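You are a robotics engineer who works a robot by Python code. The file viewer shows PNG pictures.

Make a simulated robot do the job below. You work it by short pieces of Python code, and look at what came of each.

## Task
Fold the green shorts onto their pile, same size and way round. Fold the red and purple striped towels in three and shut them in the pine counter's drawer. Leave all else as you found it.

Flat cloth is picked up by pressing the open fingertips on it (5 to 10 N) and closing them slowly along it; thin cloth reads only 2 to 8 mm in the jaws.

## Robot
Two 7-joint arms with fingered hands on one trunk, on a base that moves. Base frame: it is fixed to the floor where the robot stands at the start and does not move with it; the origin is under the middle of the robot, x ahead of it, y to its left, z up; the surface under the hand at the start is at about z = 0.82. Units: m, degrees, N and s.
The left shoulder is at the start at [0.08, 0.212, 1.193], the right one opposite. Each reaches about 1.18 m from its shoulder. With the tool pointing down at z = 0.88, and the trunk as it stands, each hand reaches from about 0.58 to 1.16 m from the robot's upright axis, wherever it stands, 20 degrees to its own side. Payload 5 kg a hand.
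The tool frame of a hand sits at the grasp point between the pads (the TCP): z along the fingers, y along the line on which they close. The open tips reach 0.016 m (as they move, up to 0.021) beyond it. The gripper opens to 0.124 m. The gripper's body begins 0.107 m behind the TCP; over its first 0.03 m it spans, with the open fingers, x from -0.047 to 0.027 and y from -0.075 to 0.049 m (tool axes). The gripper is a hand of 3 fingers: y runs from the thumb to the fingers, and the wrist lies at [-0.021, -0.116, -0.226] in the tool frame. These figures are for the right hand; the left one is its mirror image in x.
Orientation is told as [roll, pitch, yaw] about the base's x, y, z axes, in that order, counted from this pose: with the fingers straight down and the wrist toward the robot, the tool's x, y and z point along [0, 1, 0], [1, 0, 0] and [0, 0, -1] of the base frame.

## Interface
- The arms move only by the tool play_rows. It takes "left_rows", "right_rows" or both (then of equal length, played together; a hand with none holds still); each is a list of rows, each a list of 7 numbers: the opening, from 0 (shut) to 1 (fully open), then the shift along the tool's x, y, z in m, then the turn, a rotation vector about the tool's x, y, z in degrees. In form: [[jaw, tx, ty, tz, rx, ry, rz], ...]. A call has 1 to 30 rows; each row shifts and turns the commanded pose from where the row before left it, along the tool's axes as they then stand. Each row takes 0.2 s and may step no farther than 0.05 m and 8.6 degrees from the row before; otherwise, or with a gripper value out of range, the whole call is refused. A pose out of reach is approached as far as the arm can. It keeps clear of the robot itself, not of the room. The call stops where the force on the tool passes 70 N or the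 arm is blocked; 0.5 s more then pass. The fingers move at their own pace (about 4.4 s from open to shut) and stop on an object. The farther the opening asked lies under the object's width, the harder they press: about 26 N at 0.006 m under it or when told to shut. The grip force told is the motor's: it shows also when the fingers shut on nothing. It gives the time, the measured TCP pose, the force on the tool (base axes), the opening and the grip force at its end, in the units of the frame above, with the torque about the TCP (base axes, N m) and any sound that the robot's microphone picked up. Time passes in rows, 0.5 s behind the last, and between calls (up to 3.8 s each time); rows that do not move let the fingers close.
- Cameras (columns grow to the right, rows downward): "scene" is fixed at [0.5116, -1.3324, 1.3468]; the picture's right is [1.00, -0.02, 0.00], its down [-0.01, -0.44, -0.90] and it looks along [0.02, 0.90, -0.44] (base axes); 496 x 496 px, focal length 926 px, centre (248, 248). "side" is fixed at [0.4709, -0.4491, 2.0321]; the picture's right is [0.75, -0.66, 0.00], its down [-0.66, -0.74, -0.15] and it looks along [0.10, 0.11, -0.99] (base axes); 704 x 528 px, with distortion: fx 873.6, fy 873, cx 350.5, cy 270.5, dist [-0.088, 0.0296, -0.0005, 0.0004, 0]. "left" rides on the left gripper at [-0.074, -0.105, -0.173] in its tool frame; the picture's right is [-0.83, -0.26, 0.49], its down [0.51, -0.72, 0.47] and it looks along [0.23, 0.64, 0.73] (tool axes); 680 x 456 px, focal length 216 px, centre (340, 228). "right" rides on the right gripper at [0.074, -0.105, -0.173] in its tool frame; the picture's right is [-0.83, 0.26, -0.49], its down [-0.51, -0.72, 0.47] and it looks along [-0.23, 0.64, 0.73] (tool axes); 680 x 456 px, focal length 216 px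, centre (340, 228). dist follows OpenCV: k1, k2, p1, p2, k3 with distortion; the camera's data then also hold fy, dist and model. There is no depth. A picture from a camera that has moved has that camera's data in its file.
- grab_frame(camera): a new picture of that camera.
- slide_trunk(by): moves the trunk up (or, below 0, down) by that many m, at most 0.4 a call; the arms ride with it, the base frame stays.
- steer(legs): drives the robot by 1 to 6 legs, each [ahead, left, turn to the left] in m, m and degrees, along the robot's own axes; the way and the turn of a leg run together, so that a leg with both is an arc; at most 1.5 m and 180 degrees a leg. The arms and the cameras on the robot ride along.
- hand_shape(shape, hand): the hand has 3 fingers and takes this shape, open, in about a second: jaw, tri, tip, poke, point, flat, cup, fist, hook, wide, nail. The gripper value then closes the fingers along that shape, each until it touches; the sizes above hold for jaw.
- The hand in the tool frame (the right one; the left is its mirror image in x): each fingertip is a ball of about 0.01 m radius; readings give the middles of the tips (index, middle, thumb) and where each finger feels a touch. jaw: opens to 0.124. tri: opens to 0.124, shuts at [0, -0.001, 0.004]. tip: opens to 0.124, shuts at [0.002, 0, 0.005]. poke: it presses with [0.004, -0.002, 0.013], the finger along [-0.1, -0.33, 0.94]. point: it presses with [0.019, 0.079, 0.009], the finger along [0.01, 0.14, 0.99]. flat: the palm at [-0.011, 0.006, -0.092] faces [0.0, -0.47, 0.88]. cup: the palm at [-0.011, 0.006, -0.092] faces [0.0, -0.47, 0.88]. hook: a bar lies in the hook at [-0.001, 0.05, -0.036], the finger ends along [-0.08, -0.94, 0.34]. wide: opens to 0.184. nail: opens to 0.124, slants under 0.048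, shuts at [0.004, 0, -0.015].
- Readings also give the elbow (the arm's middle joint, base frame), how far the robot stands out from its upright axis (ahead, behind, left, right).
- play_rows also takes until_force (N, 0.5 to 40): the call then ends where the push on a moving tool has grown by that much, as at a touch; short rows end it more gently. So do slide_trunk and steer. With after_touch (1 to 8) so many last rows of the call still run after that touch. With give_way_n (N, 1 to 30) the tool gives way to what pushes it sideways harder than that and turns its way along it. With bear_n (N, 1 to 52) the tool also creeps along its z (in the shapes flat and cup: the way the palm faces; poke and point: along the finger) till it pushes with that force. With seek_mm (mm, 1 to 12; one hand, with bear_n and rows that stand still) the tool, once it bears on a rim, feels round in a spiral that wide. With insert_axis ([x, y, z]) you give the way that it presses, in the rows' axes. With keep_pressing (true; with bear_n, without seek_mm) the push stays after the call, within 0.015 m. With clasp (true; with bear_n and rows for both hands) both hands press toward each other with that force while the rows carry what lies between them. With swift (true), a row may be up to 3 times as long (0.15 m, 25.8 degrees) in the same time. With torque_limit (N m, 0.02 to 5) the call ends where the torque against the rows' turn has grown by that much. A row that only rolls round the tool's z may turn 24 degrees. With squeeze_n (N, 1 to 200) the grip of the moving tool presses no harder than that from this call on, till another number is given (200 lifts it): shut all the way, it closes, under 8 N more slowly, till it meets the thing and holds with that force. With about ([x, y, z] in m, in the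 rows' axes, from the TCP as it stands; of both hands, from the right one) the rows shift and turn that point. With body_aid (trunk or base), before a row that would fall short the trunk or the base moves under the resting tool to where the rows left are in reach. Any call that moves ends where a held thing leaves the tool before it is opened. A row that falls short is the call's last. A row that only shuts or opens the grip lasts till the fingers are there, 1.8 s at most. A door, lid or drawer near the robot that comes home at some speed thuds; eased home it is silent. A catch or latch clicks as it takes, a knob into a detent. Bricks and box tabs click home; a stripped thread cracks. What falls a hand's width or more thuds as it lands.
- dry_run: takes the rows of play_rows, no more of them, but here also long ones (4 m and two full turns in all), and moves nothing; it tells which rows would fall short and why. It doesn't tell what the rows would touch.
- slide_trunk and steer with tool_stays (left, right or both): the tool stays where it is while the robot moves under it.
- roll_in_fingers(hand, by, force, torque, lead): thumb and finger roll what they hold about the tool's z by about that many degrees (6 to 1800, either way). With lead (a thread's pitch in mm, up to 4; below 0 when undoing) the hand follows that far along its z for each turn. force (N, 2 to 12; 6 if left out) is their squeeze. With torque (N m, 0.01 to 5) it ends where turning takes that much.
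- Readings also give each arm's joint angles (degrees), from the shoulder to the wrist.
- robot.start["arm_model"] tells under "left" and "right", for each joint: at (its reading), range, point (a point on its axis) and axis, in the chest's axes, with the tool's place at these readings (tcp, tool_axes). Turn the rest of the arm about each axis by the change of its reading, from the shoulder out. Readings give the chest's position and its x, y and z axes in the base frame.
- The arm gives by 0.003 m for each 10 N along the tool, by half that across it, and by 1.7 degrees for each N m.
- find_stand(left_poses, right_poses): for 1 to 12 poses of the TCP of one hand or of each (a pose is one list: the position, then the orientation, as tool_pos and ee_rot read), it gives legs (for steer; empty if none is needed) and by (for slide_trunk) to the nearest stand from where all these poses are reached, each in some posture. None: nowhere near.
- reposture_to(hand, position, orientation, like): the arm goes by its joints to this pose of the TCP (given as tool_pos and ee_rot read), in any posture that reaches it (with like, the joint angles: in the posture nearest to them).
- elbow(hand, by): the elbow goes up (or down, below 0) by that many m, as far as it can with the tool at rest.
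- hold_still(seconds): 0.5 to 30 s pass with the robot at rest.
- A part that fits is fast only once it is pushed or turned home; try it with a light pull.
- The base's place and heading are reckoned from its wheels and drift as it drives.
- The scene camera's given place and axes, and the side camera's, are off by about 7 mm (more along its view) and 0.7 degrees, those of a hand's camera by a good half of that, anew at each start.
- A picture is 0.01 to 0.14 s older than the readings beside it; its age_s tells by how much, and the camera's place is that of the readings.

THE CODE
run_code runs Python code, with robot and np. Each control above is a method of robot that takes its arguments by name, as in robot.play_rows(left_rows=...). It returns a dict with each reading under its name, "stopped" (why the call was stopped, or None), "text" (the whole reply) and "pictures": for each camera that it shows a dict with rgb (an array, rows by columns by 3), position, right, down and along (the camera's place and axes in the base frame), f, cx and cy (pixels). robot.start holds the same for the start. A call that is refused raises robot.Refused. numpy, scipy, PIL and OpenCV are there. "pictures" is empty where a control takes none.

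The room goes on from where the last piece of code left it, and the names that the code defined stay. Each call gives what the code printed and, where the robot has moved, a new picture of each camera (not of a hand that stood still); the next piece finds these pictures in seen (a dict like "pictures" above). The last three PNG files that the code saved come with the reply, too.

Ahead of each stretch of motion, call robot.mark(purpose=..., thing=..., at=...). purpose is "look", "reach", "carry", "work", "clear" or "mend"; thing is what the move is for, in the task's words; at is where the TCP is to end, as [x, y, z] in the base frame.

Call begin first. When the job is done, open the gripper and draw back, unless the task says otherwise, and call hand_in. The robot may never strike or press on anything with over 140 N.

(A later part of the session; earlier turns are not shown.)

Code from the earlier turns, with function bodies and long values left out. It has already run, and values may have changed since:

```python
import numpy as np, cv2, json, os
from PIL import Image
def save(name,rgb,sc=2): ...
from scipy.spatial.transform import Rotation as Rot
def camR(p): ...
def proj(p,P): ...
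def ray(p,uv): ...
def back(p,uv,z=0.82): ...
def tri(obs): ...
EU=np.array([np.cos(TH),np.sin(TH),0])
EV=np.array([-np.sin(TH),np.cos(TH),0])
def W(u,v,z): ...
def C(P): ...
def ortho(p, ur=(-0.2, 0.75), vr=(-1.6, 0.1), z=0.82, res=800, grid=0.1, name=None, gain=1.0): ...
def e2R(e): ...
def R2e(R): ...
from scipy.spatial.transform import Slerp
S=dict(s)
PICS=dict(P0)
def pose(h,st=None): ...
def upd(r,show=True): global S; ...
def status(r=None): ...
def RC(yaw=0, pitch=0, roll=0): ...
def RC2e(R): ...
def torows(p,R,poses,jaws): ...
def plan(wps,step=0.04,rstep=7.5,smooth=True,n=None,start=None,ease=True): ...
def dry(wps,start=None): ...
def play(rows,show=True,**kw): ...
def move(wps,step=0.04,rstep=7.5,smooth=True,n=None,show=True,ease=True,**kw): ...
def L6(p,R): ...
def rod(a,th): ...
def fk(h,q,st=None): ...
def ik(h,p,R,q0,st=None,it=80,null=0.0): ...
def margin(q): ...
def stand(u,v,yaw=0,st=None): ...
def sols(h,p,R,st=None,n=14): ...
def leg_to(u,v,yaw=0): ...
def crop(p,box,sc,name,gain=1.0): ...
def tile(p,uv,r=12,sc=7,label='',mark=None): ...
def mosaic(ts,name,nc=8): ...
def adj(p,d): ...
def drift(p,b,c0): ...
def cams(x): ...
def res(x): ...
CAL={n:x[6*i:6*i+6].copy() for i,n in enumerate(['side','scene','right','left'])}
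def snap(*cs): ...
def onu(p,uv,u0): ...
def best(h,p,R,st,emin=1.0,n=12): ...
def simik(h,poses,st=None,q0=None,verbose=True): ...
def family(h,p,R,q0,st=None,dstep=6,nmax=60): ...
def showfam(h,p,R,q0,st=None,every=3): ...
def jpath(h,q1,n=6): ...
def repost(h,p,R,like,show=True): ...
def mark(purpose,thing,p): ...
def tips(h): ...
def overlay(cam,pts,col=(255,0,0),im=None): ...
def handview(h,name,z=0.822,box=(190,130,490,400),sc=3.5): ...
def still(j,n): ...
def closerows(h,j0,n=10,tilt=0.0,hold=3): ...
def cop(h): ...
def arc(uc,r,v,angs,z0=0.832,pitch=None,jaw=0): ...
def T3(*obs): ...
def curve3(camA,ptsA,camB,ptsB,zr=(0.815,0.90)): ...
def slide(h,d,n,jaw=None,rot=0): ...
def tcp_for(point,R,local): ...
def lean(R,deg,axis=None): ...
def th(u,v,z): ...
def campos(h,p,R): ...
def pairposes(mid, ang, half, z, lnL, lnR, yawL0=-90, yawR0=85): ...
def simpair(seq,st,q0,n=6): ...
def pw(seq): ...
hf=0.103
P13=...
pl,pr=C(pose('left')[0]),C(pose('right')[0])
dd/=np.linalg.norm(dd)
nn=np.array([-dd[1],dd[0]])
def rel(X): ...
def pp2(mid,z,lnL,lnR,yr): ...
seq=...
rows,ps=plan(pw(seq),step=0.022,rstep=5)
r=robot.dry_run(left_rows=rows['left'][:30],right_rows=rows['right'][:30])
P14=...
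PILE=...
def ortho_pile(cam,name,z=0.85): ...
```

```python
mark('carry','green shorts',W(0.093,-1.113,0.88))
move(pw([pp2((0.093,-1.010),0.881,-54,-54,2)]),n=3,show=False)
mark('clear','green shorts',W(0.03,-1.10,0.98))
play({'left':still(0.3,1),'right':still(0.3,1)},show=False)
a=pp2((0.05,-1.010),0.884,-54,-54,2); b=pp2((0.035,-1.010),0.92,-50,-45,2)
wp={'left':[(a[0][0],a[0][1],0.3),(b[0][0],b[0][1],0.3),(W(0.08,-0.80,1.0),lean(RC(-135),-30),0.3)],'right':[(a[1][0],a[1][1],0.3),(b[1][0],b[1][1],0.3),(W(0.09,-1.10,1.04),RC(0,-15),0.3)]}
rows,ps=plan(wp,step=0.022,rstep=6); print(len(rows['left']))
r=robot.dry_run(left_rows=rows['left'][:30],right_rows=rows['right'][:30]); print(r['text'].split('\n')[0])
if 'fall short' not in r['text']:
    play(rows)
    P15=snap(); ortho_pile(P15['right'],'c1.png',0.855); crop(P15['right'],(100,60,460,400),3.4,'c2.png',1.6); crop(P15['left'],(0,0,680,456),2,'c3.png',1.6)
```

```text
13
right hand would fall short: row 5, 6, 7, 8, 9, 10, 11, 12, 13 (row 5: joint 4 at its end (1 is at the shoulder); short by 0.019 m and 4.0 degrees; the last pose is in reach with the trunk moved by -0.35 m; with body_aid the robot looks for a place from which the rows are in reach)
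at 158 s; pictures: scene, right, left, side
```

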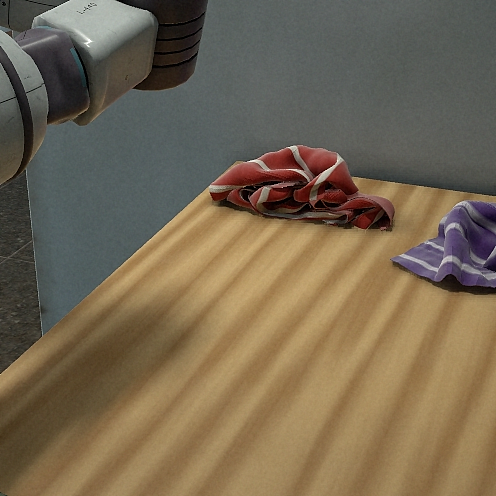

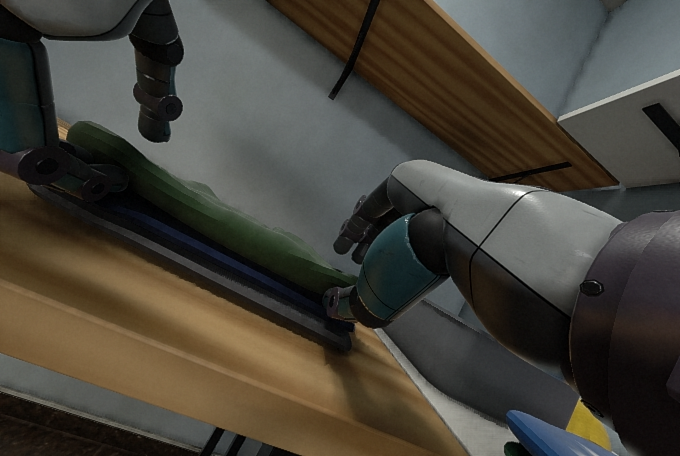

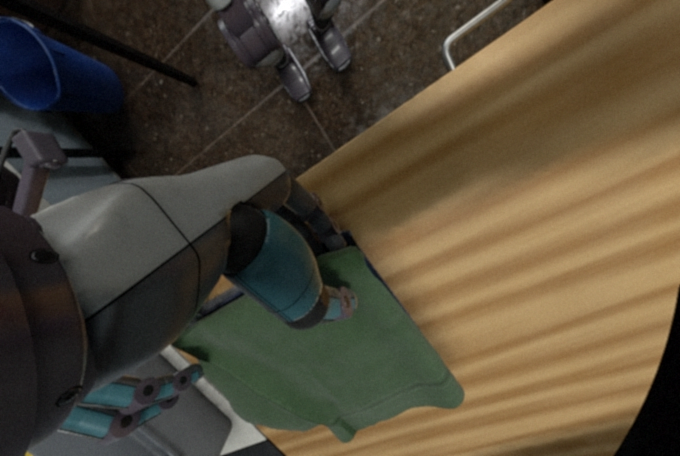

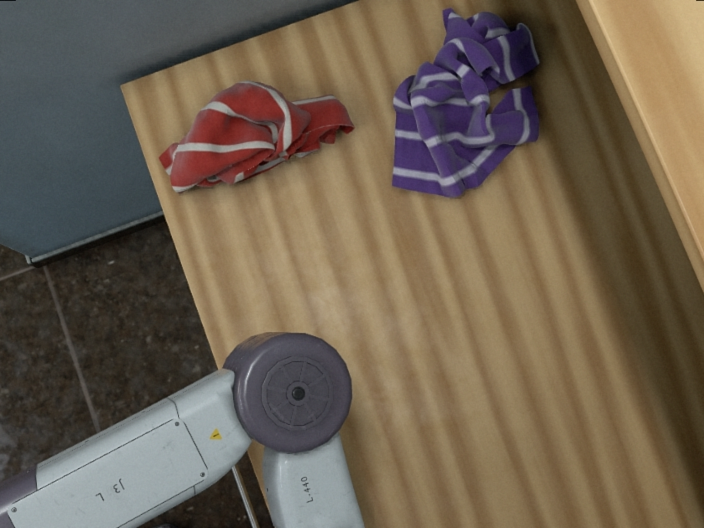

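```python
status()
a=pp2((0.055,-1.010),0.883,-54,-54,2)
wp={'left':[(a[0][0],a[0][1],0.3),(W(0.05,-0.895,0.93),lean(RC(-172),-48),0.3),(W(0.12,-0.74,1.0),lean(RC(-120),-20),0.3)],'right':[(a[1][0],a[1][1],0.3),(W(0.065,-1.113,0.935),RC(2,-38),0.3),(W(0.19,-1.12,1.04),RC(0,-8),0.3)]}
rows,ps=plan(wp,step=0.022,rstep=6); print(len(rows['left']))
r=robot.dry_run(left_rows=rows['left'][:30],right_rows=rows['right'][:30]); print(r['text'].split('\n')[0])
if 'fall short' not in r['text']:
    play(rows)
    P15=snap(); ortho_pile(P15['right'],'c1.png',0.855); crop(P15['right'],(60,100,420,440),3.4,'c2.png',1.6); crop(P15['left'],(200,0,560,300),3.4,'c3.png',1.6)
```

```text
t 158.0 stopped: None base [-0.1601, -0.4837, -20.2]
  L C [ 0.0905 -0.9074  0.8813] rpyC [   0.3   53.8 -178.7] F [0.4, 0.3, 0.4] open 0.0376 gf 0.0 q [100.2, 13.6, -101.3, 122.1, 55.2, -91.0, -68.7] elb [ 0.09 -0.51  1.16]
  R C [ 0.0944 -1.1133  0.8816] rpyC [ -0.  -54.    2.8] F [-0.2, -0.7, 0.2] open 0.0382 gf 0.1 q [34.5, 80.1, -69.9, 133.6, -68.5, -68.8, 122.6] elb [-0.32 -1.48  1.16]
16
right hand would fall short: row 5, 6, 7, 8, 9, 10, 11, 12, 13, 14, 15, 16 (row 5: joint 4 at its end (1 is at the shoulder); short by 0.018 m and 5.0 degrees; another posture of the arm reaches the last pose; with body_aid the robot looks for a place from which the rows are in reach)
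at 158 s; pictures: scene, side
```

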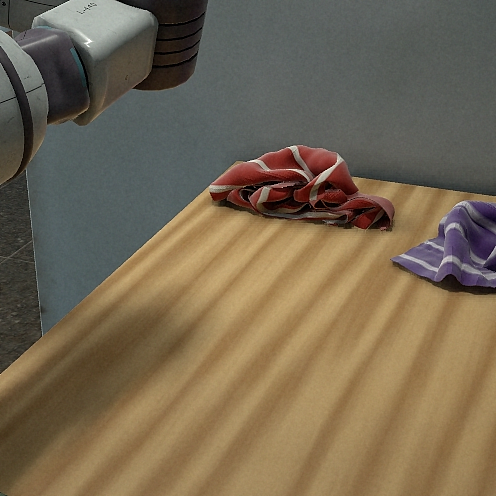

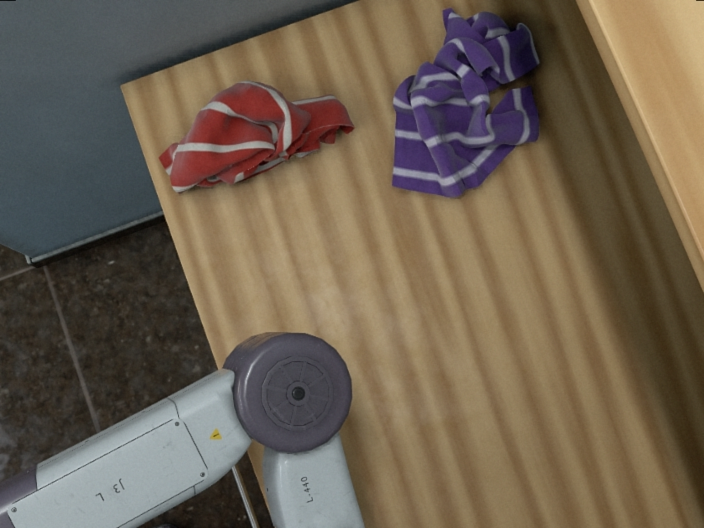

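```python
upd(robot.steer(legs=[leg_to(-0.49,-0.80,0.9)]))
wp={'left':[(W(0.035,-0.895,0.93),lean(RC(-172),-46),0.3),(W(0.12,-0.74,1.0),lean(RC(-115),-15),0.3)],'right':[(W(0.05,-1.113,0.925),RC(2,-42),0.3),(W(0.19,-1.12,1.04),RC(0,-8),0.3)]}
rows,ps=plan(wp,step=0.025,rstep=6); print(len(rows['left']))
r=robot.dry_run(left_rows=rows['left'][:30],right_rows=rows['right'][:30]); print(r['text'].split('\n')[0])
if 'fall short' not in r['text']:
    play(rows)
    P15=snap(); ortho_pile(P15['right'],'c1.png',0.855); crop(P15['right'],(60,100,420,440),3.4,'c2.png',1.6); crop(P15['left'],(120,0,480,300),3.4,'c3.png',1.6)
```

```text
t 159.6 stopped: None base [-0.2241, -0.4631, -19.9]
  L C [ 0.0226 -0.9064  0.8807] rpyC [   0.3   53.8 -178.7] F [0.4, 0.3, 0.2] open 0.0376 gf 0.1 q [100.2, 13.6, -101.3, 122.1, 55.2, -91.1, -68.7] elb [ 0.02 -0.5   1.16]
  R C [ 0.0267 -1.1123  0.881 ] rpyC [ -0.  -54.    2.8] F [-0.4, -0.4, 0.3] open 0.0384 gf 0.0 q [34.5, 80.1, -69.9, 133.6, -68.5, -68.8, 122.6] elb [-0.38 -1.48  1.16]
14
every row is in reach
t 163.5 stopped: None base [-0.2242, -0.463, -19.9]
  L C [ 0.1194 -0.7397  1.0004] rpyC [  13.6    6.4 -114.3] F [0.1, 0.1, 0.3] open 0.0376 gf 0.1 q [92.3, 45.0, -68.2, 113.9, 95.2, -72.9, -56.5] elb [-0.1  -0.27  1.16]
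  R C [ 0.1895 -1.1198  1.0397] rpyC [-0.1 -8.2  0.1] F [-0.6, -0.5, -0.4] open 0.0384 gf 0.1 q [74.2, 71.0, -48.7, 125.6, 46.6, -70.8, 53.5] elb [-0.26 -1.45  1.18]
at 164 s; pictures: scene, right, left, side, c1.png, c2.png, c3.png
```

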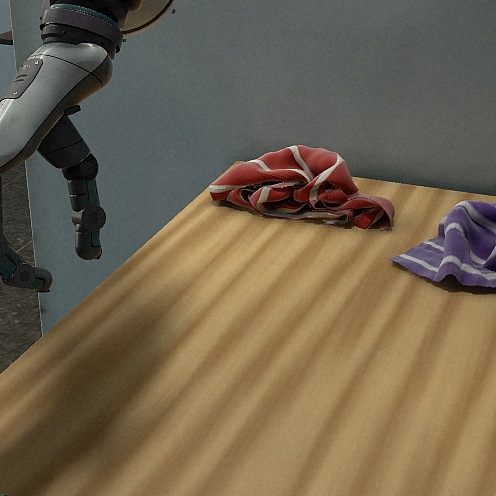

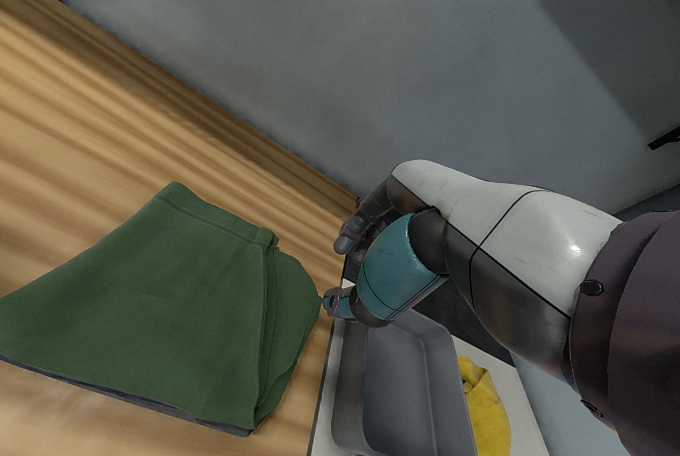

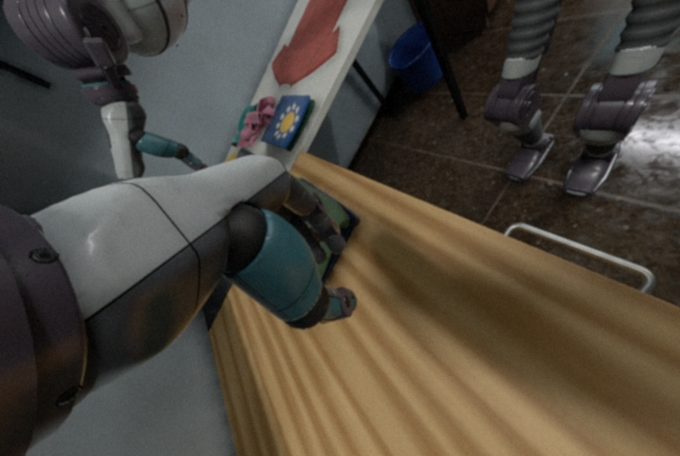

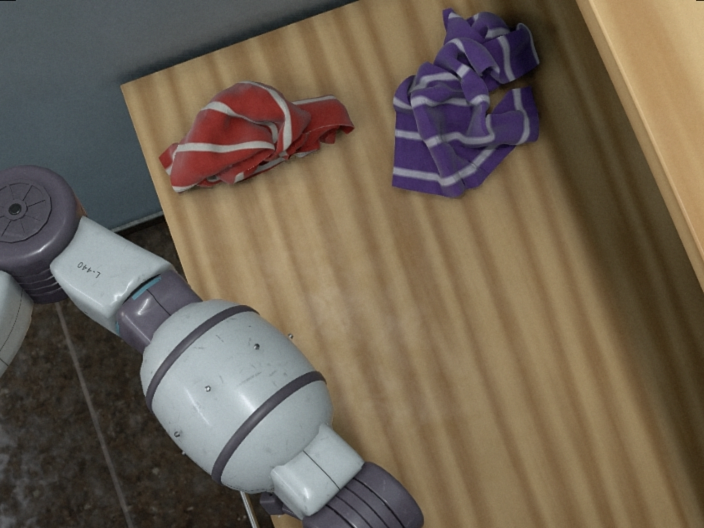

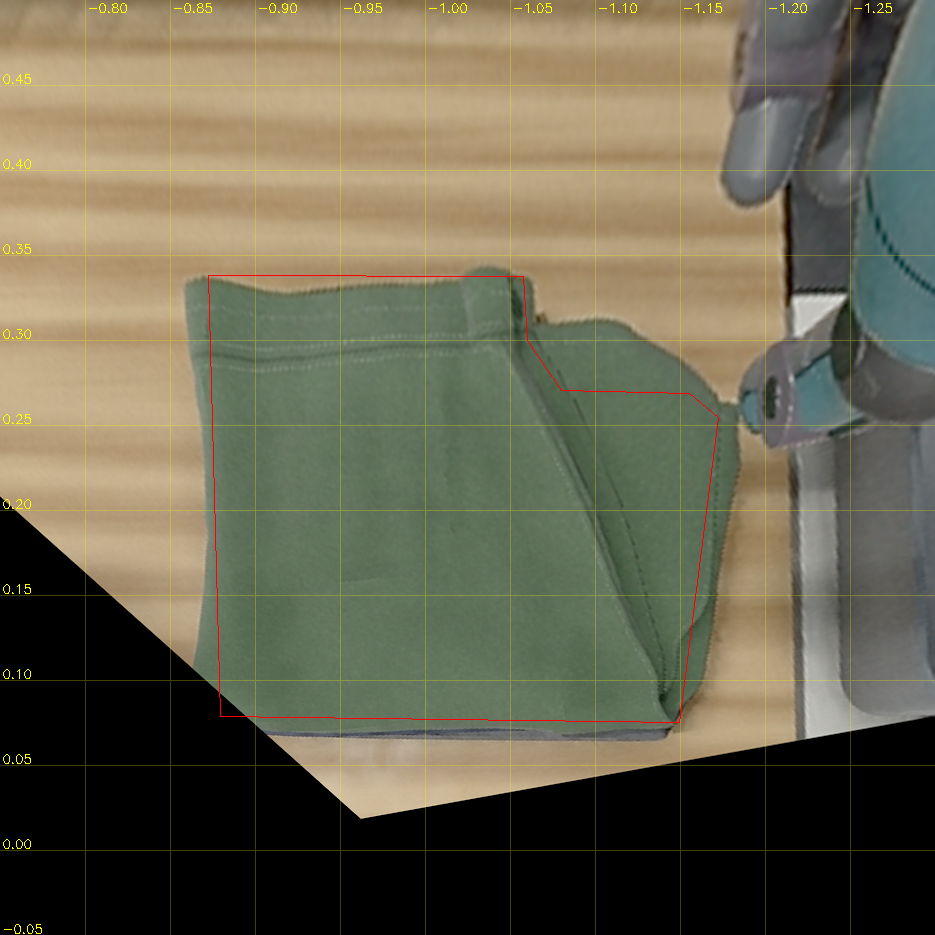

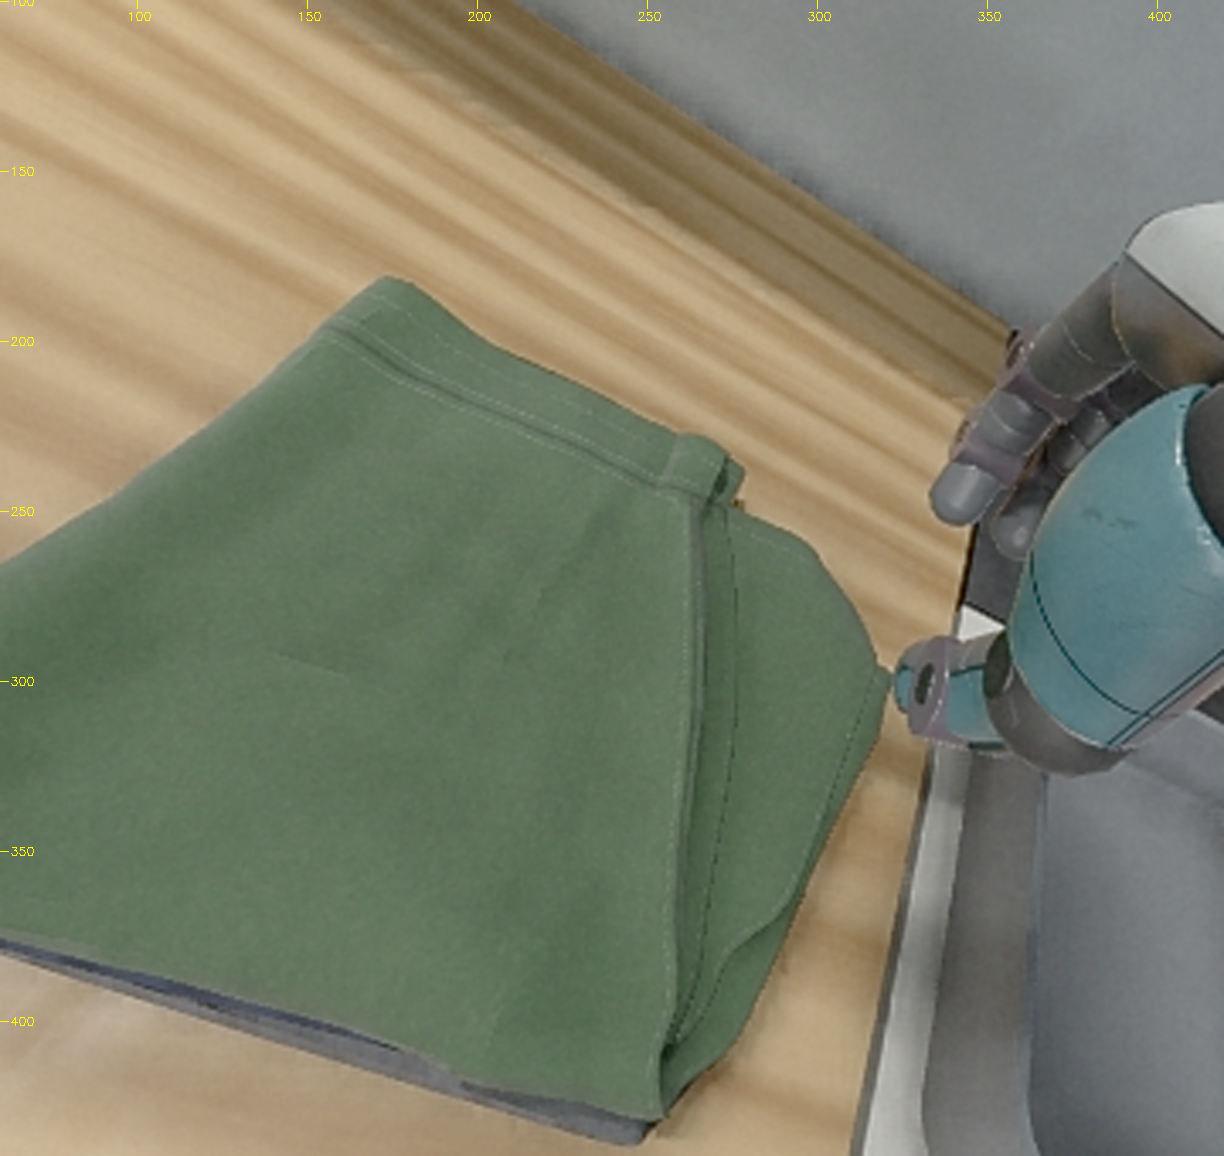

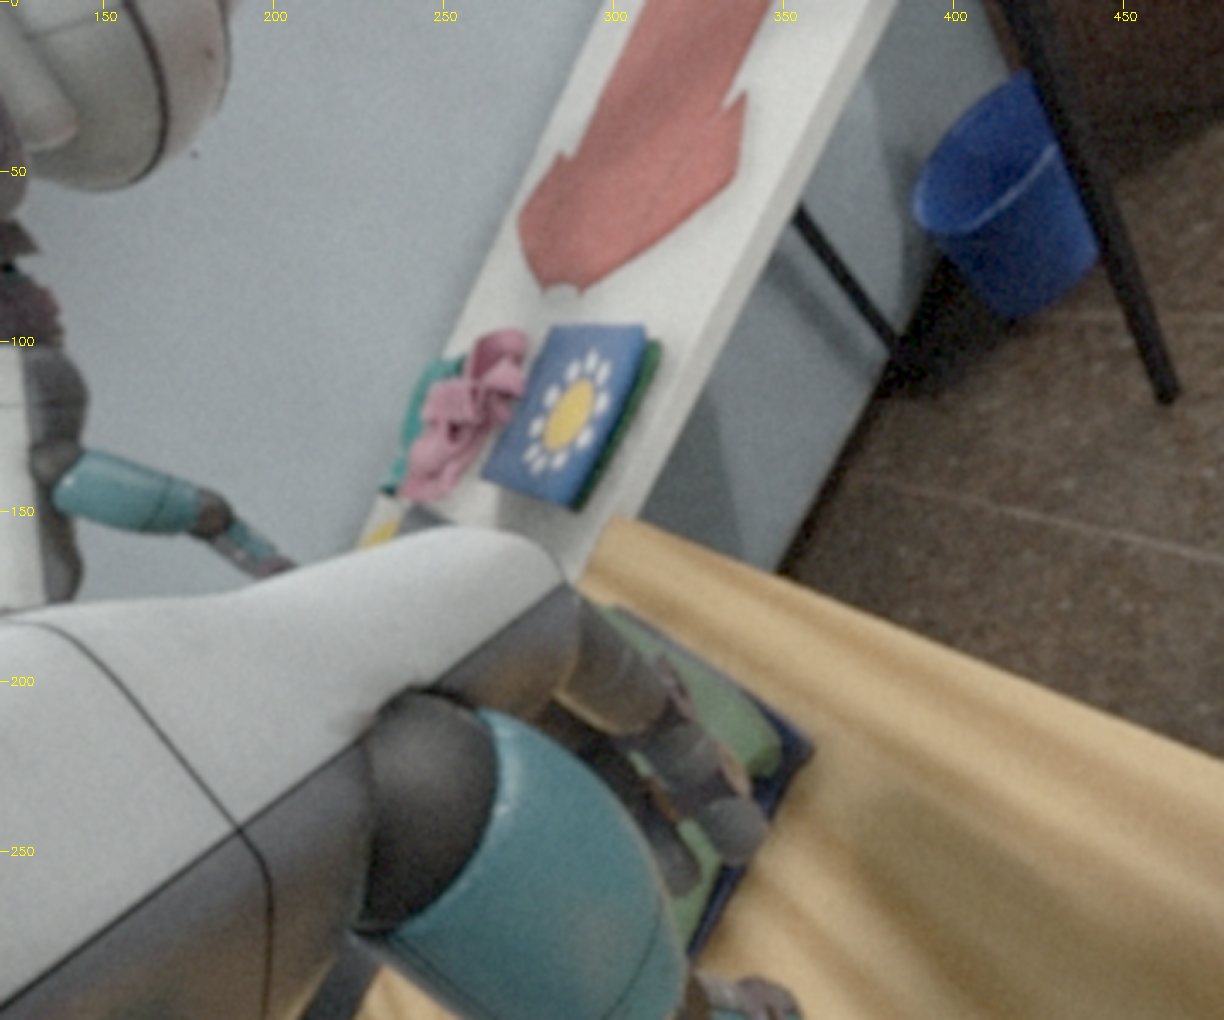

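```python
def avg(c,n=4):
    fr=[robot.grab_frame(camera=c)['pictures'][c] for _ in range(n)]
    p=adj(fr[0],CAL[c]); p['rgb']=np.mean([f['rgb'] for f in fr],0).round().astype(np.uint8); PICS[c]=p; return p
sd=avg('side'); sc_=avg('scene')
crop(sd,(375,0,555,210),6,'c1.png',1.7); crop(sd,(145,65,365,205),6,'c2.png',1.5); crop(sc_,(195,130,410,245),6.5,'c3.png',1.5);
```

```text
at 164 s; pictures: c1.png, c2.png, c3.png
```

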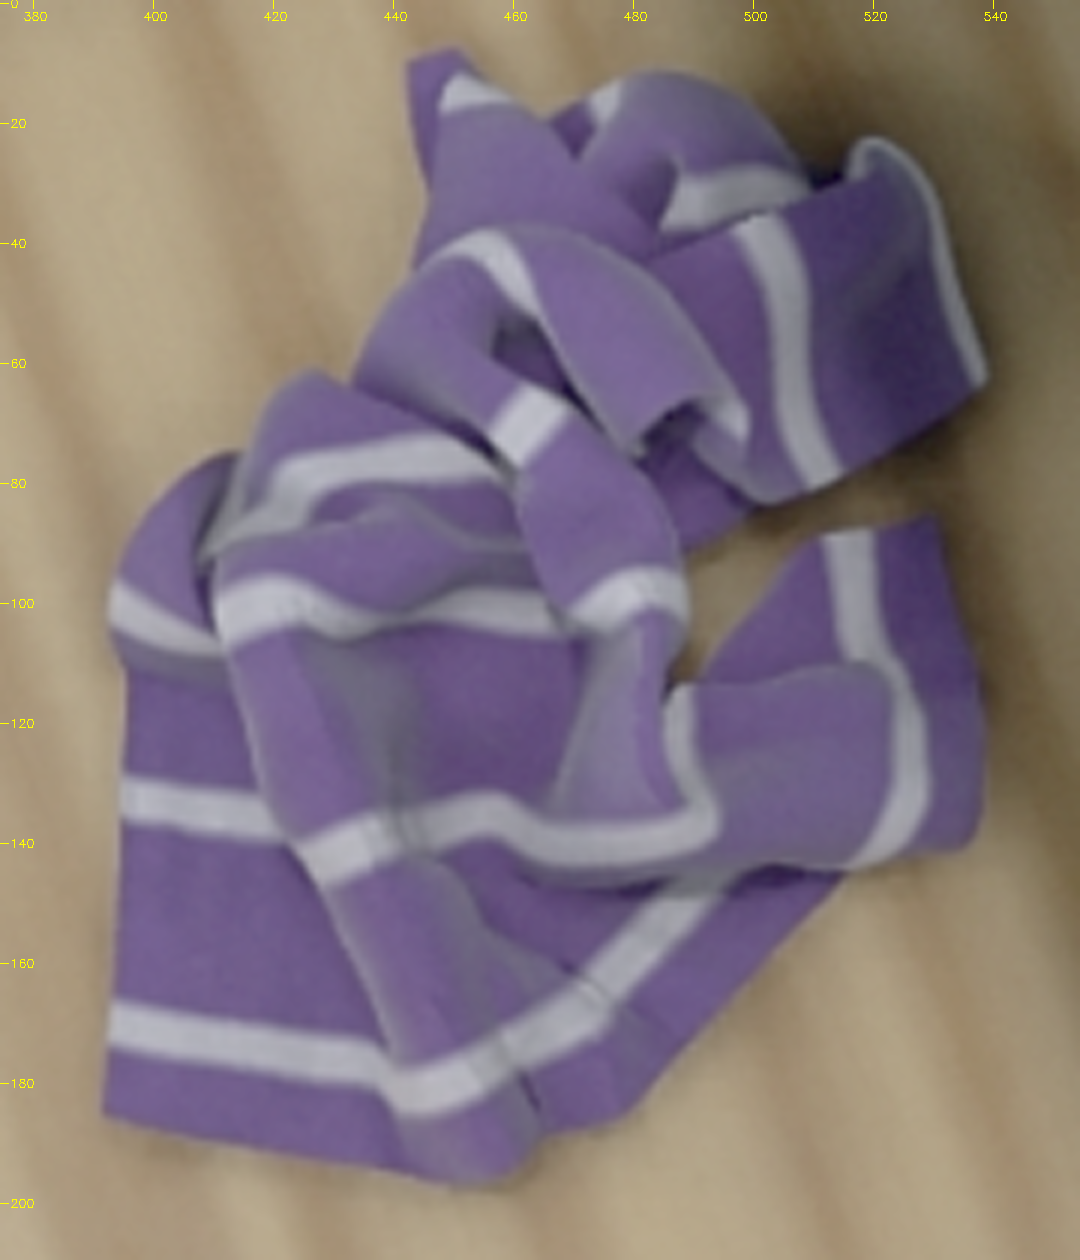

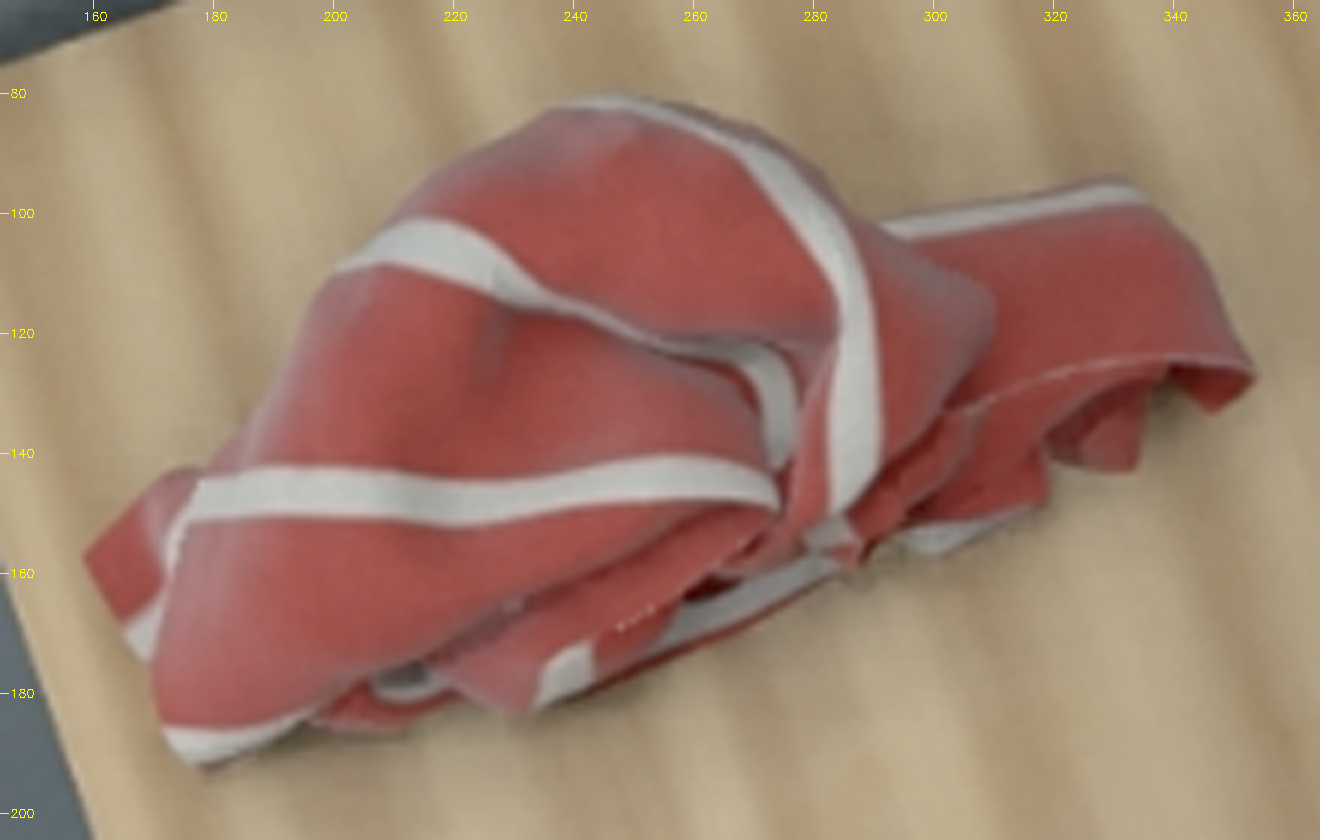

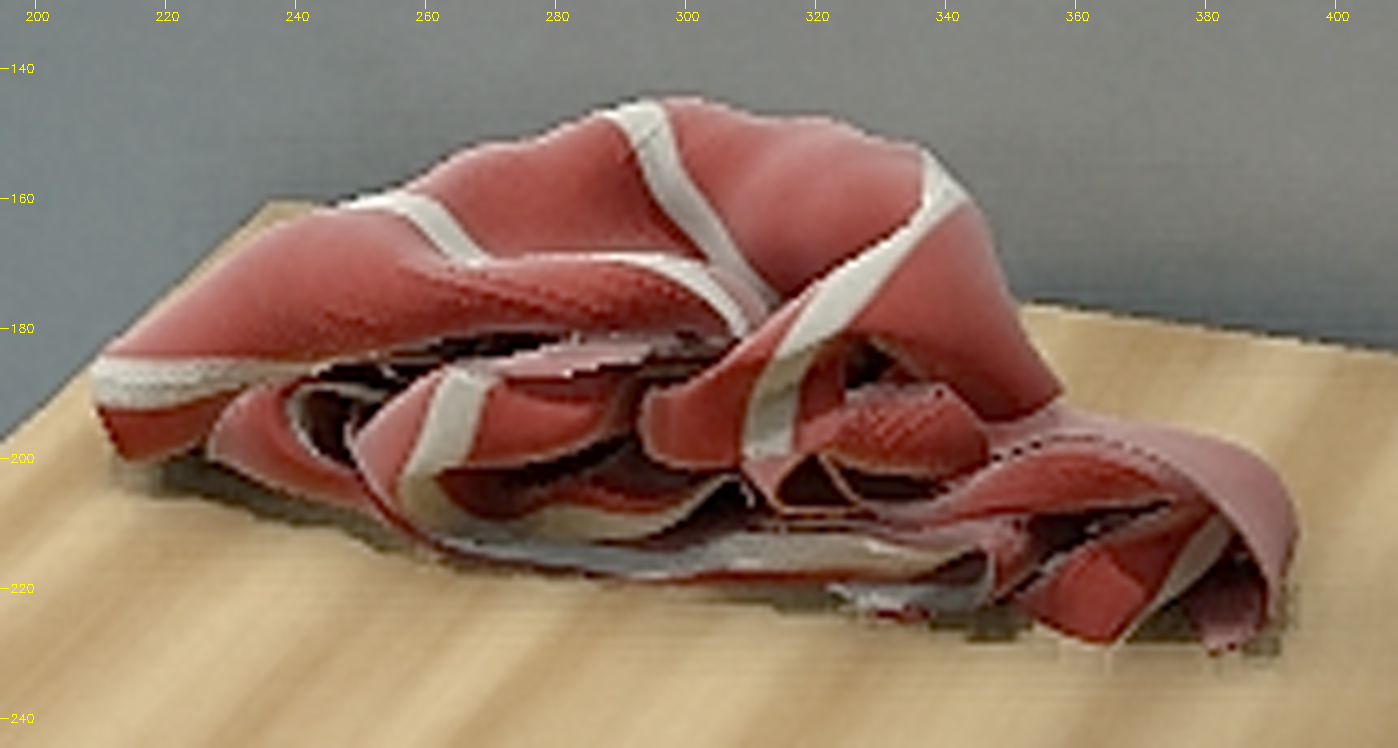

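```python
for n,uv in dict(A=(391.3,185.3),Ab=(440,194.5),Al=(395,130),B=(530.5,85)).items(): print(n,C(back(sd,uv,0.822)))
st=stand(-0.45,-0.70)
pA=W(0.345,-0.258,0.90)
F=showfam('left',pA,RC(18),[70,35,-35,100,30,-85,45],st,every=2)
# what plain rows would do
q=np.array(S['left_joint angles']); p0=pose('left')[0]+0.04*EU+0.10*EV; sl=Slerp([0,1],Rot.from_matrix([pose('left')[1],RC(18)]))
o=simik('left',[(p0+(pA-p0)*t,sl(t).as_matrix()) for t in np.linspace(0,1,20)],st,q)
```

```text
A [ 0.3131 -0.2702  0.822 ]
Ab [ 0.3734 -0.3073  0.822 ]
Al [ 0.3477 -0.1953  0.822 ]
B [ 0.5584 -0.2007  0.822 ]
left [ 0.345 -0.258  0.9  ] [ 0.  0. 18.] 55
     [ 138.   54. -144.   96.   56.  -39.   82.] [-0.1  -0.11  1.37] 3
     [ 133.   58. -135.   96.   55.  -43.   78.] [-0.12 -0.1   1.34] 12
     [ 127.   60. -126.   96.   54.  -47.   74.] [-0.13 -0.09  1.31] 21
     [ 121.   62. -117.   96.   53.  -50.   71.] [-0.14 -0.08  1.29] 30
     [ 114.   64. -108.   96.   52.  -52.   69.] [-0.14 -0.08  1.26] 39
     [107.  64. -99.  96.  51. -55.  66.] [-0.15 -0.07  1.24] 48
     [100.  64. -90.  96.  49. -58.  64.] [-0.15 -0.07  1.22] 48
     [ 93.  64. -81.  96.  48. -60.  61.] [-0.16 -0.07  1.2 ] 48
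     [ 87.  64. -72.  96.  47. -62.  59.] [-0.16 -0.08  1.17] 48
     [ 80.  62. -63.  96.  45. -65.  56.] [-0.17 -0.08  1.15] 48
     [ 74.  60. -54.  96.  43. -67.  53.] [-0.17 -0.09  1.12] 48
     [ 68.  58. -45.  96.  41. -70.  49.] [-0.18 -0.1   1.09] 45
     [ 63.  55. -36.  96.  38. -73.  46.] [-0.18 -0.11  1.06] 42
     [ 58.  50. -28.  96.  35. -76.  41.] [-0.18 -0.13  1.03] 39
     [ 55.  45. -20.  96.  31. -80.  36.] [-0.18 -0.16  1.  ] 35
     [ 53.  40. -13.  96.  27. -83.  31.] [-0.18 -0.19  0.97] 32
     [ 52.  34.  -7.  96.  22. -85.  25.] [-0.17 -0.22  0.94] 30
     [ 51.  28.  -1.  96.  17. -87.  19.] [-0.16 -0.26  0.92] 28
     [ 51.  22.   5.  96.  12. -89.  12.] [-0.15 -0.31  0.9 ] 26
     [ 52.  16.  11.  96.   6. -90.   6.] [-0.14 -0.35  0.89] 25
     [ 54.  10.  17.  96.   1. -90.  -1.] [-0.12 -0.4   0.89] 25
     [ 56.   4.  22.  96.  -5. -90.  -8.] [-0.11 -0.44  0.89] 25
     [ 58.  -1.  28.  96. -10. -89. -14.] [-0.09 -0.48  0.9 ] 22
     [ 62.  -7.  34.  96. -16. -88. -20.] [-0.07 -0.52  0.92] 16
     [ 65. -11.  41.  96. -21. -86. -26.] [-0.05 -0.56  0.94] 12
     [ 70. -15.  48.  96. -25. -83. -32.] [-0.04 -0.59  0.97] 8
     [ 74. -19.  55.  96. -30. -80. -38.] [-0.02 -0.62  1.  ] 4
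     [ 79. -22.  62.  96. -34. -77. -43.] [-0.   -0.64  1.03] 1
    l [ 92.  46. -68. 114.  95. -73. -56.] 0.0001 [-0.05 -0.17  1.16]
    l [ 88.  56. -66. 115.  87. -62. -37.] 0.0 [-0.11 -0.11  1.16]
    l [ 84.  62. -65. 114.  75. -55. -13.] 0.0 [-0.16 -0.08  1.16]
    l [ 81.  65. -64. 110.  61. -54.  14.] 0.0 [-0.18 -0.07  1.16]
    l [ 79.  64. -62. 103.  50. -59.  39.] 0.0 [-0.18 -0.07  1.15]
    l [ 78.  62. -61.  96.  44. -65.  55.] 0.0 [-0.17 -0.08  1.14]
at 164 s; pictures: none, as the robot has not moved
```

```python
status()
dA=np.array([np.cos(np.radians(17)),np.sin(np.radians(17))]); A=np.array([0.3131,-0.2702]); tA=A+0.041*dA
wp={'left':[(W(0.27,-0.42,0.96),RC(-25,-3),0.27),(W(*tA,0.90),RC(17),0.27),(W(*tA,0.87),RC(17),0.27)]}
rows,ps=plan(wp,step=0.04,rstep=7.5); print(len(rows['left'])); simik('left',ps['left'])
r=robot.dry_run(left_rows=rows['left'][:30]); print(r['text'].split('\n')[0])
if 'fall short' not in r['text']:
    mark('reach','purple striped towel',W(*tA,0.835)); play(rows)
    P16=snap(); handview('left','c1.png',box=(240,180,460,380),sc=5)
```

```text
t 163.5 stopped: None base [-0.2242, -0.463, -19.9]
  L C [ 0.1194 -0.7397  1.0004] rpyC [  13.6    6.4 -114.3] F [0.1, 0.1, 0.3] open 0.0376 gf 0.1 q [92.3, 45.0, -68.2, 113.9, 95.2, -72.9, -56.5] elb [-0.1  -0.27  1.16]
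  R C [ 0.1895 -1.1198  1.0397] rpyC [-0.1 -8.2  0.1] F [-0.6, -0.5, -0.4] open 0.0384 gf 0.1 q [74.2, 71.0, -48.7, 125.6, 46.6, -70.8, 53.5] elb [-0.26 -1.45  1.18]
20
    l [ 92.  47. -68. 114.  95. -72. -54.] 0.0002 [-0.11 -0.26  1.16]
    l [ 88.  57. -65. 112.  91. -62. -37.] 0.0 [-0.17 -0.2   1.17]
    l [ 86.  64. -64. 107.  84. -55. -18.] 0.0 [-0.22 -0.17  1.18]
    l [ 84.  66. -63.  99.  75. -51.   6.] 0.0 [-0.24 -0.16  1.18]
    l [ 85.  63. -64.  83.  62. -54.  26.] 0.0 [-0.21 -0.18  1.17]
    l [ 83.  59. -65.  78.  52. -54.  40.] 0.0 [-0.2  -0.19  1.15]
every row is in reach
t 168.1 stopped: None base [-0.2242, -0.463, -19.9]
  L C [ 0.3512 -0.258   0.8694] rpyC [-0.1  0.  16.8] F [0.4, 0.0, 0.4] open 0.0346 gf 0.1 q [82.3, 59.2, -64.5, 77.8, 52.5, -54.0, 40.1] elb [-0.2  -0.19  1.15]
  R C [ 0.1893 -1.1196  1.0402] rpyC [-0.1 -8.3  0.1] F [-0.6, -0.5, -0.1] open 0.0384 gf 0.0 q [74.2, 71.0, -48.7, 125.6, 46.5, -70.8, 53.5] elb [-0.26 -1.45  1.18]
at 168 s; pictures: scene, left, side, c1.png
```

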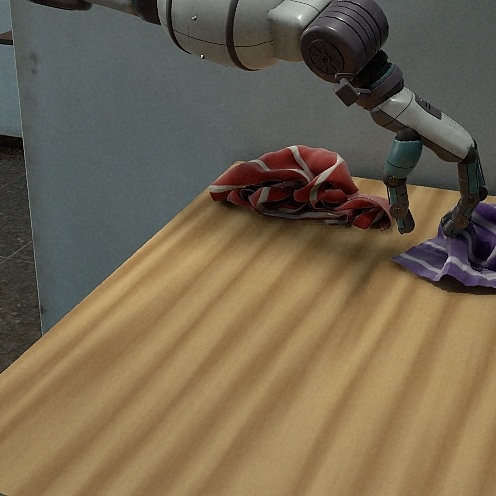

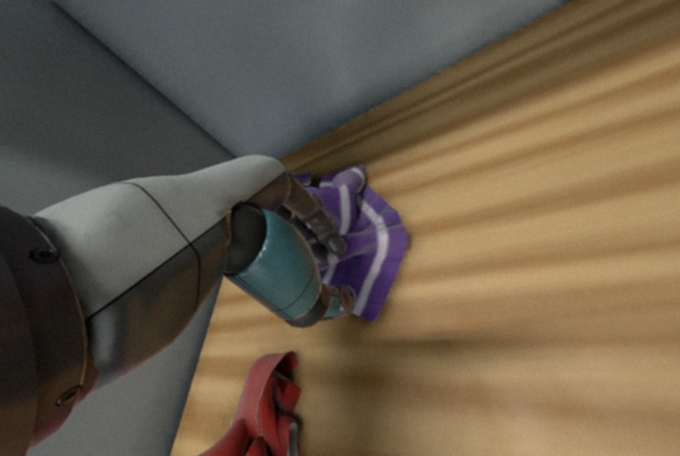

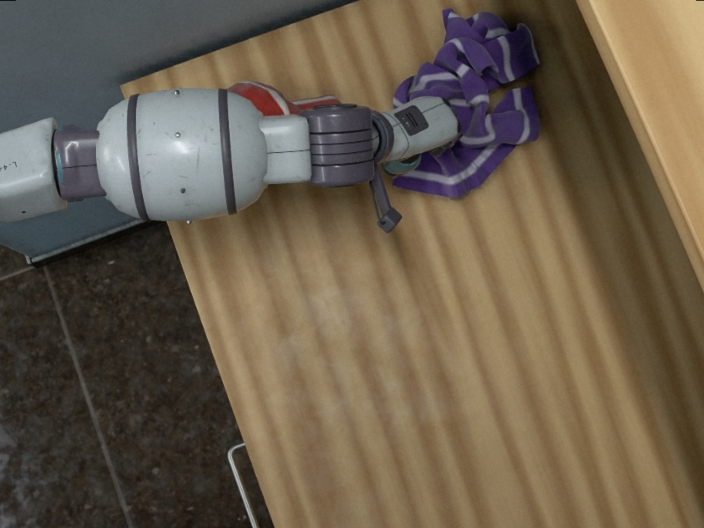

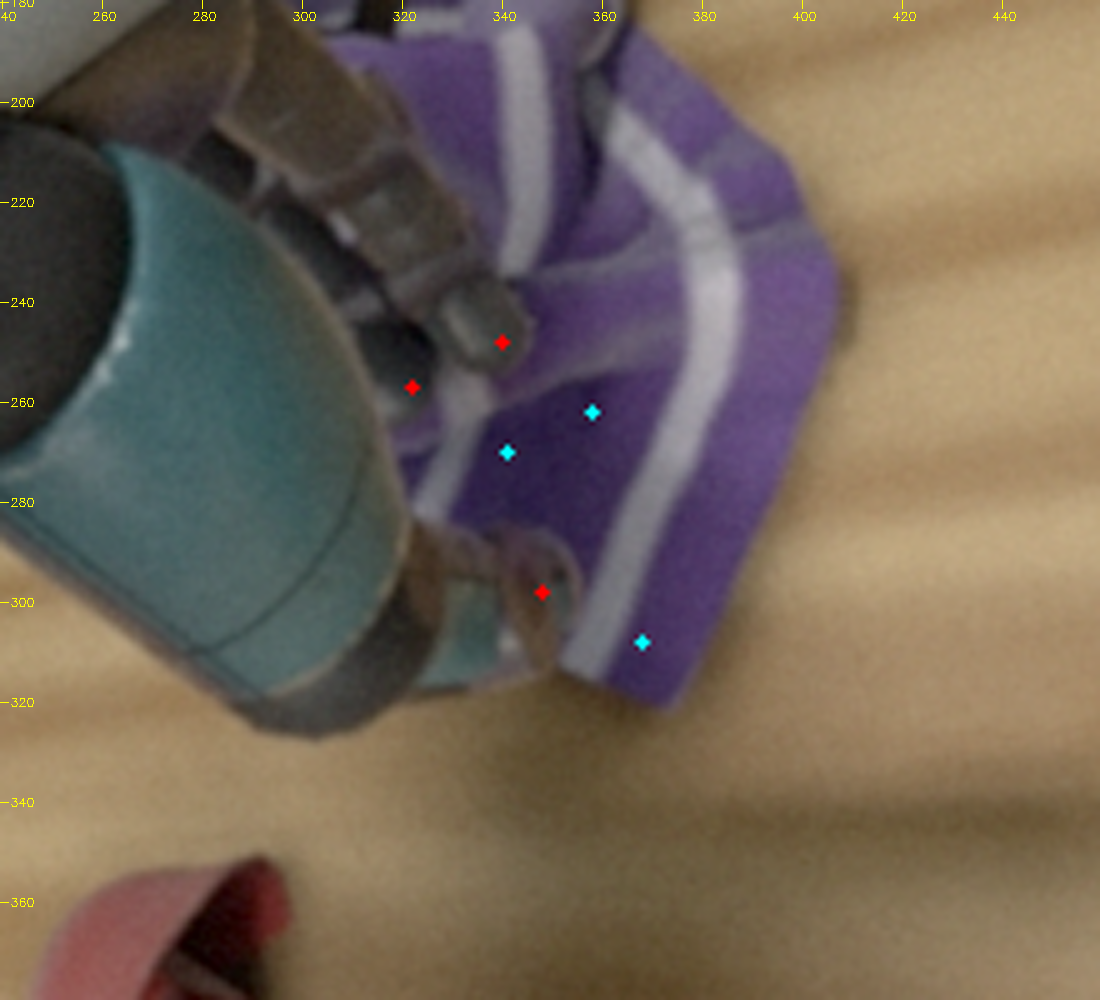

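```python
status()
snap('scene','side','left')
from PIL import Image
for c in ['scene','side','left']:
    Image.fromarray(PICS[c]['rgb']).save(f'/tmp/{c}_now.png')
```

```text
t 168.1 stopped: None base [-0.2242, -0.463, -19.9]
  L C [ 0.3512 -0.258   0.8694] rpyC [-0.1  0.  16.8] F [0.4, 0.0, 0.4] open 0.0346 gf 0.1 q [82.3, 59.2, -64.5, 77.8, 52.5, -54.0, 40.1] elb [-0.2  -0.19  1.15]
  R C [ 0.1893 -1.1196  1.0402] rpyC [-0.1 -8.3  0.1] F [-0.6, -0.5, -0.1] open 0.0384 gf 0.0 q [74.2, 71.0, -48.7, 125.6, 46.5, -70.8, 53.5] elb [-0.26 -1.45  1.18]
at 168 s; pictures: scene_now.png, side_now.png, left_now.png
```

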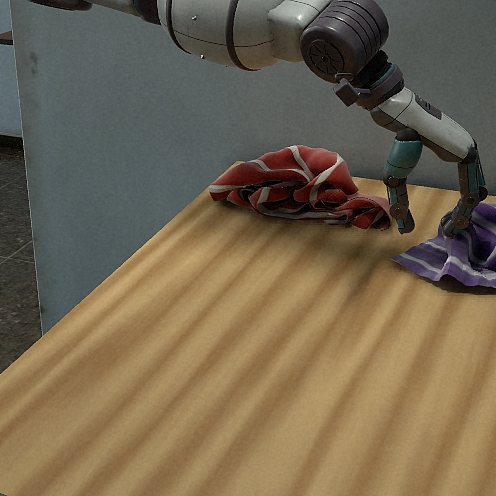

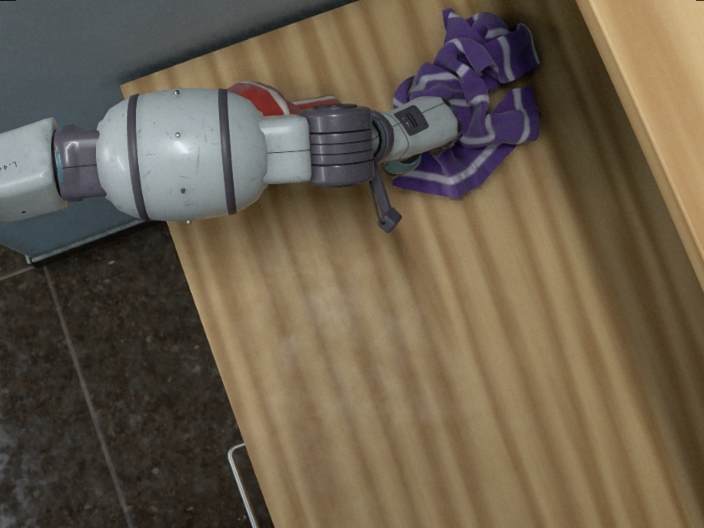

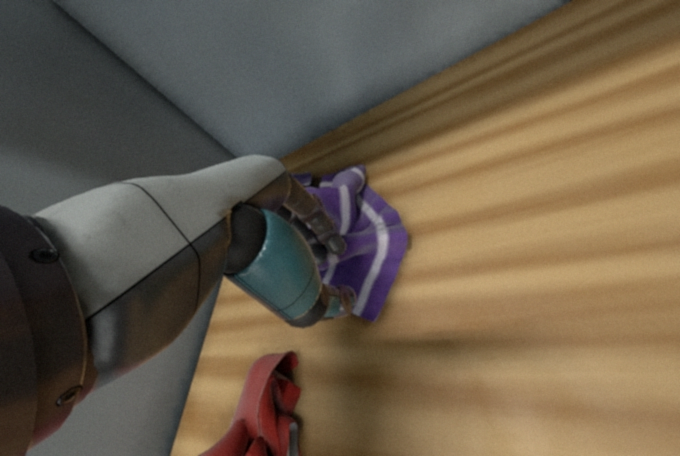

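```python
mark('reach','purple striped towel',W(0.351,-0.258,0.833))
r=move({'left':[(W(0.351,-0.258,0.840),RC(17),0.27)]},step=0.015,show=False)
status(r)
r=play({'left':still(0.27,6)},bear_n=8)
print(cop('left'), [C(t).round(3) for t in tips('left')])
print(r['text'])
snap('scene','left')
crop(PICS['scene'],(370,170,496,300),6,'/tmp/a.png',gain=1.3)
crop(PICS['left'],(290,170,430,340),5,'/tmp/b.png',gain=1.3)
```

```text
t 169.1 stopped: None base [-0.2241, -0.463, -19.9]
  L C [ 0.3519 -0.2582  0.8392] rpyC [-0.1  0.1 17.3] F [0.4, -0.2, 0.5] open 0.0346 gf 0.0 q [80.3, 58.1, -64.6, 76.2, 50.9, -52.0, 41.1] elb [-0.2  -0.2   1.13]
  R C [ 0.1896 -1.1194  1.0401] rpyC [-0.1 -8.3  0.1] F [-0.4, -0.7, -0.5] open 0.0384 gf 0.1 q [74.2, 71.0, -48.7, 125.6, 46.5, -70.8, 53.5] elb [-0.26 -1.45  1.18]
t 170.8 stopped: None base [-0.2242, -0.463, -19.9]
  L C [ 0.3523 -0.2582  0.8306] rpyC [-0.3 -0.4 17.3] F [0.0, 0.7, 8.7] open 0.0336 gf 0.0 q [79.5, 57.6, -64.4, 75.5, 50.2, -50.9, 41.4] elb [-0.2  -0.2   1.13]
  R C [ 0.1886 -1.1201  1.04  ] rpyC [-0.1 -8.3  0.1] F [-0.7, -0.3, -0.4] open 0.0384 gf 0.0 q [74.2, 71.0, -48.7, 125.6, 46.5, -70.8, 53.5] elb [-0.26 -1.45  1.18]
[-0.0107  0.0122] [array([ 0.379, -0.258,  0.826]), array([ 0.372, -0.236,  0.826]), array([ 0.325, -0.266,  0.827])]
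time_s: 170.8
left_tool_pos: [0.7579, -0.2564, 0.8306]
left_ee_rot: [-0.3, -0.4, -3.8]
left_ft_force: [0.0, 0.7, 8.7]
left_mean force: [0.19, 0.42, 4.15]
left_moment: [-0.1, -0.1, -0.01]
left_opening: 0.0336
left_gripper_force: 0.0
left_shape: jaw
left_fingertips: [[-0.0081, 0.0257, 0.0045], [0.0158, 0.0251, 0.0046], [0.0007, -0.0285, 0.0033]]
left_joint angles: [79.5, 57.6, -64.4, 75.5, 50.2, -50.9, 41.4]
left_elbow: [0.2669, -0.0039, 1.129]
right_tool_pos: [0.2949, -1.0016, 1.04]
right_ee_rot: [-0.1, -8.3, -21.0]
right_ft_force: [-0.7, -0.3, -0.4]
right_mean force: [-0.47, -0.38, -0.44]
right_moment: [0.03, -0.14, 0.03]
right_opening: 0.0384
right_gripper_force: 0.0
right_shape: jaw
right_fingertips: [[0.0099, 0.0284, 0.0049], [-0.0154, 0.0295, 0.0044], [-0.0001, -0.0299, 0.0027]]
right_joint angles: [74.2, 71.0, -48.7, 125.6, 46.5, -70.8, 53.5]
right_elbow: [-0.247, -1.151, 1.178]
left joints allow a turn about the tool's z of: [90.0, -120.0]
trunk travel left (down, up): [-0.467, 0.097]
robot x, y, heading: [-0.2242, -0.463, -19.9]
stands out: [0.92, 0.26, 0.68, 0.75]
chest position: [-0.1849, -0.4764, 1.2841]
chest axes: [[0.8592, -0.3146, -0.4035], [0.344, 0.939, 0.0005], [0.3787, -0.1392, 0.915]]
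at 171 s; pictures: scene, left, side, a.png, b.png
```

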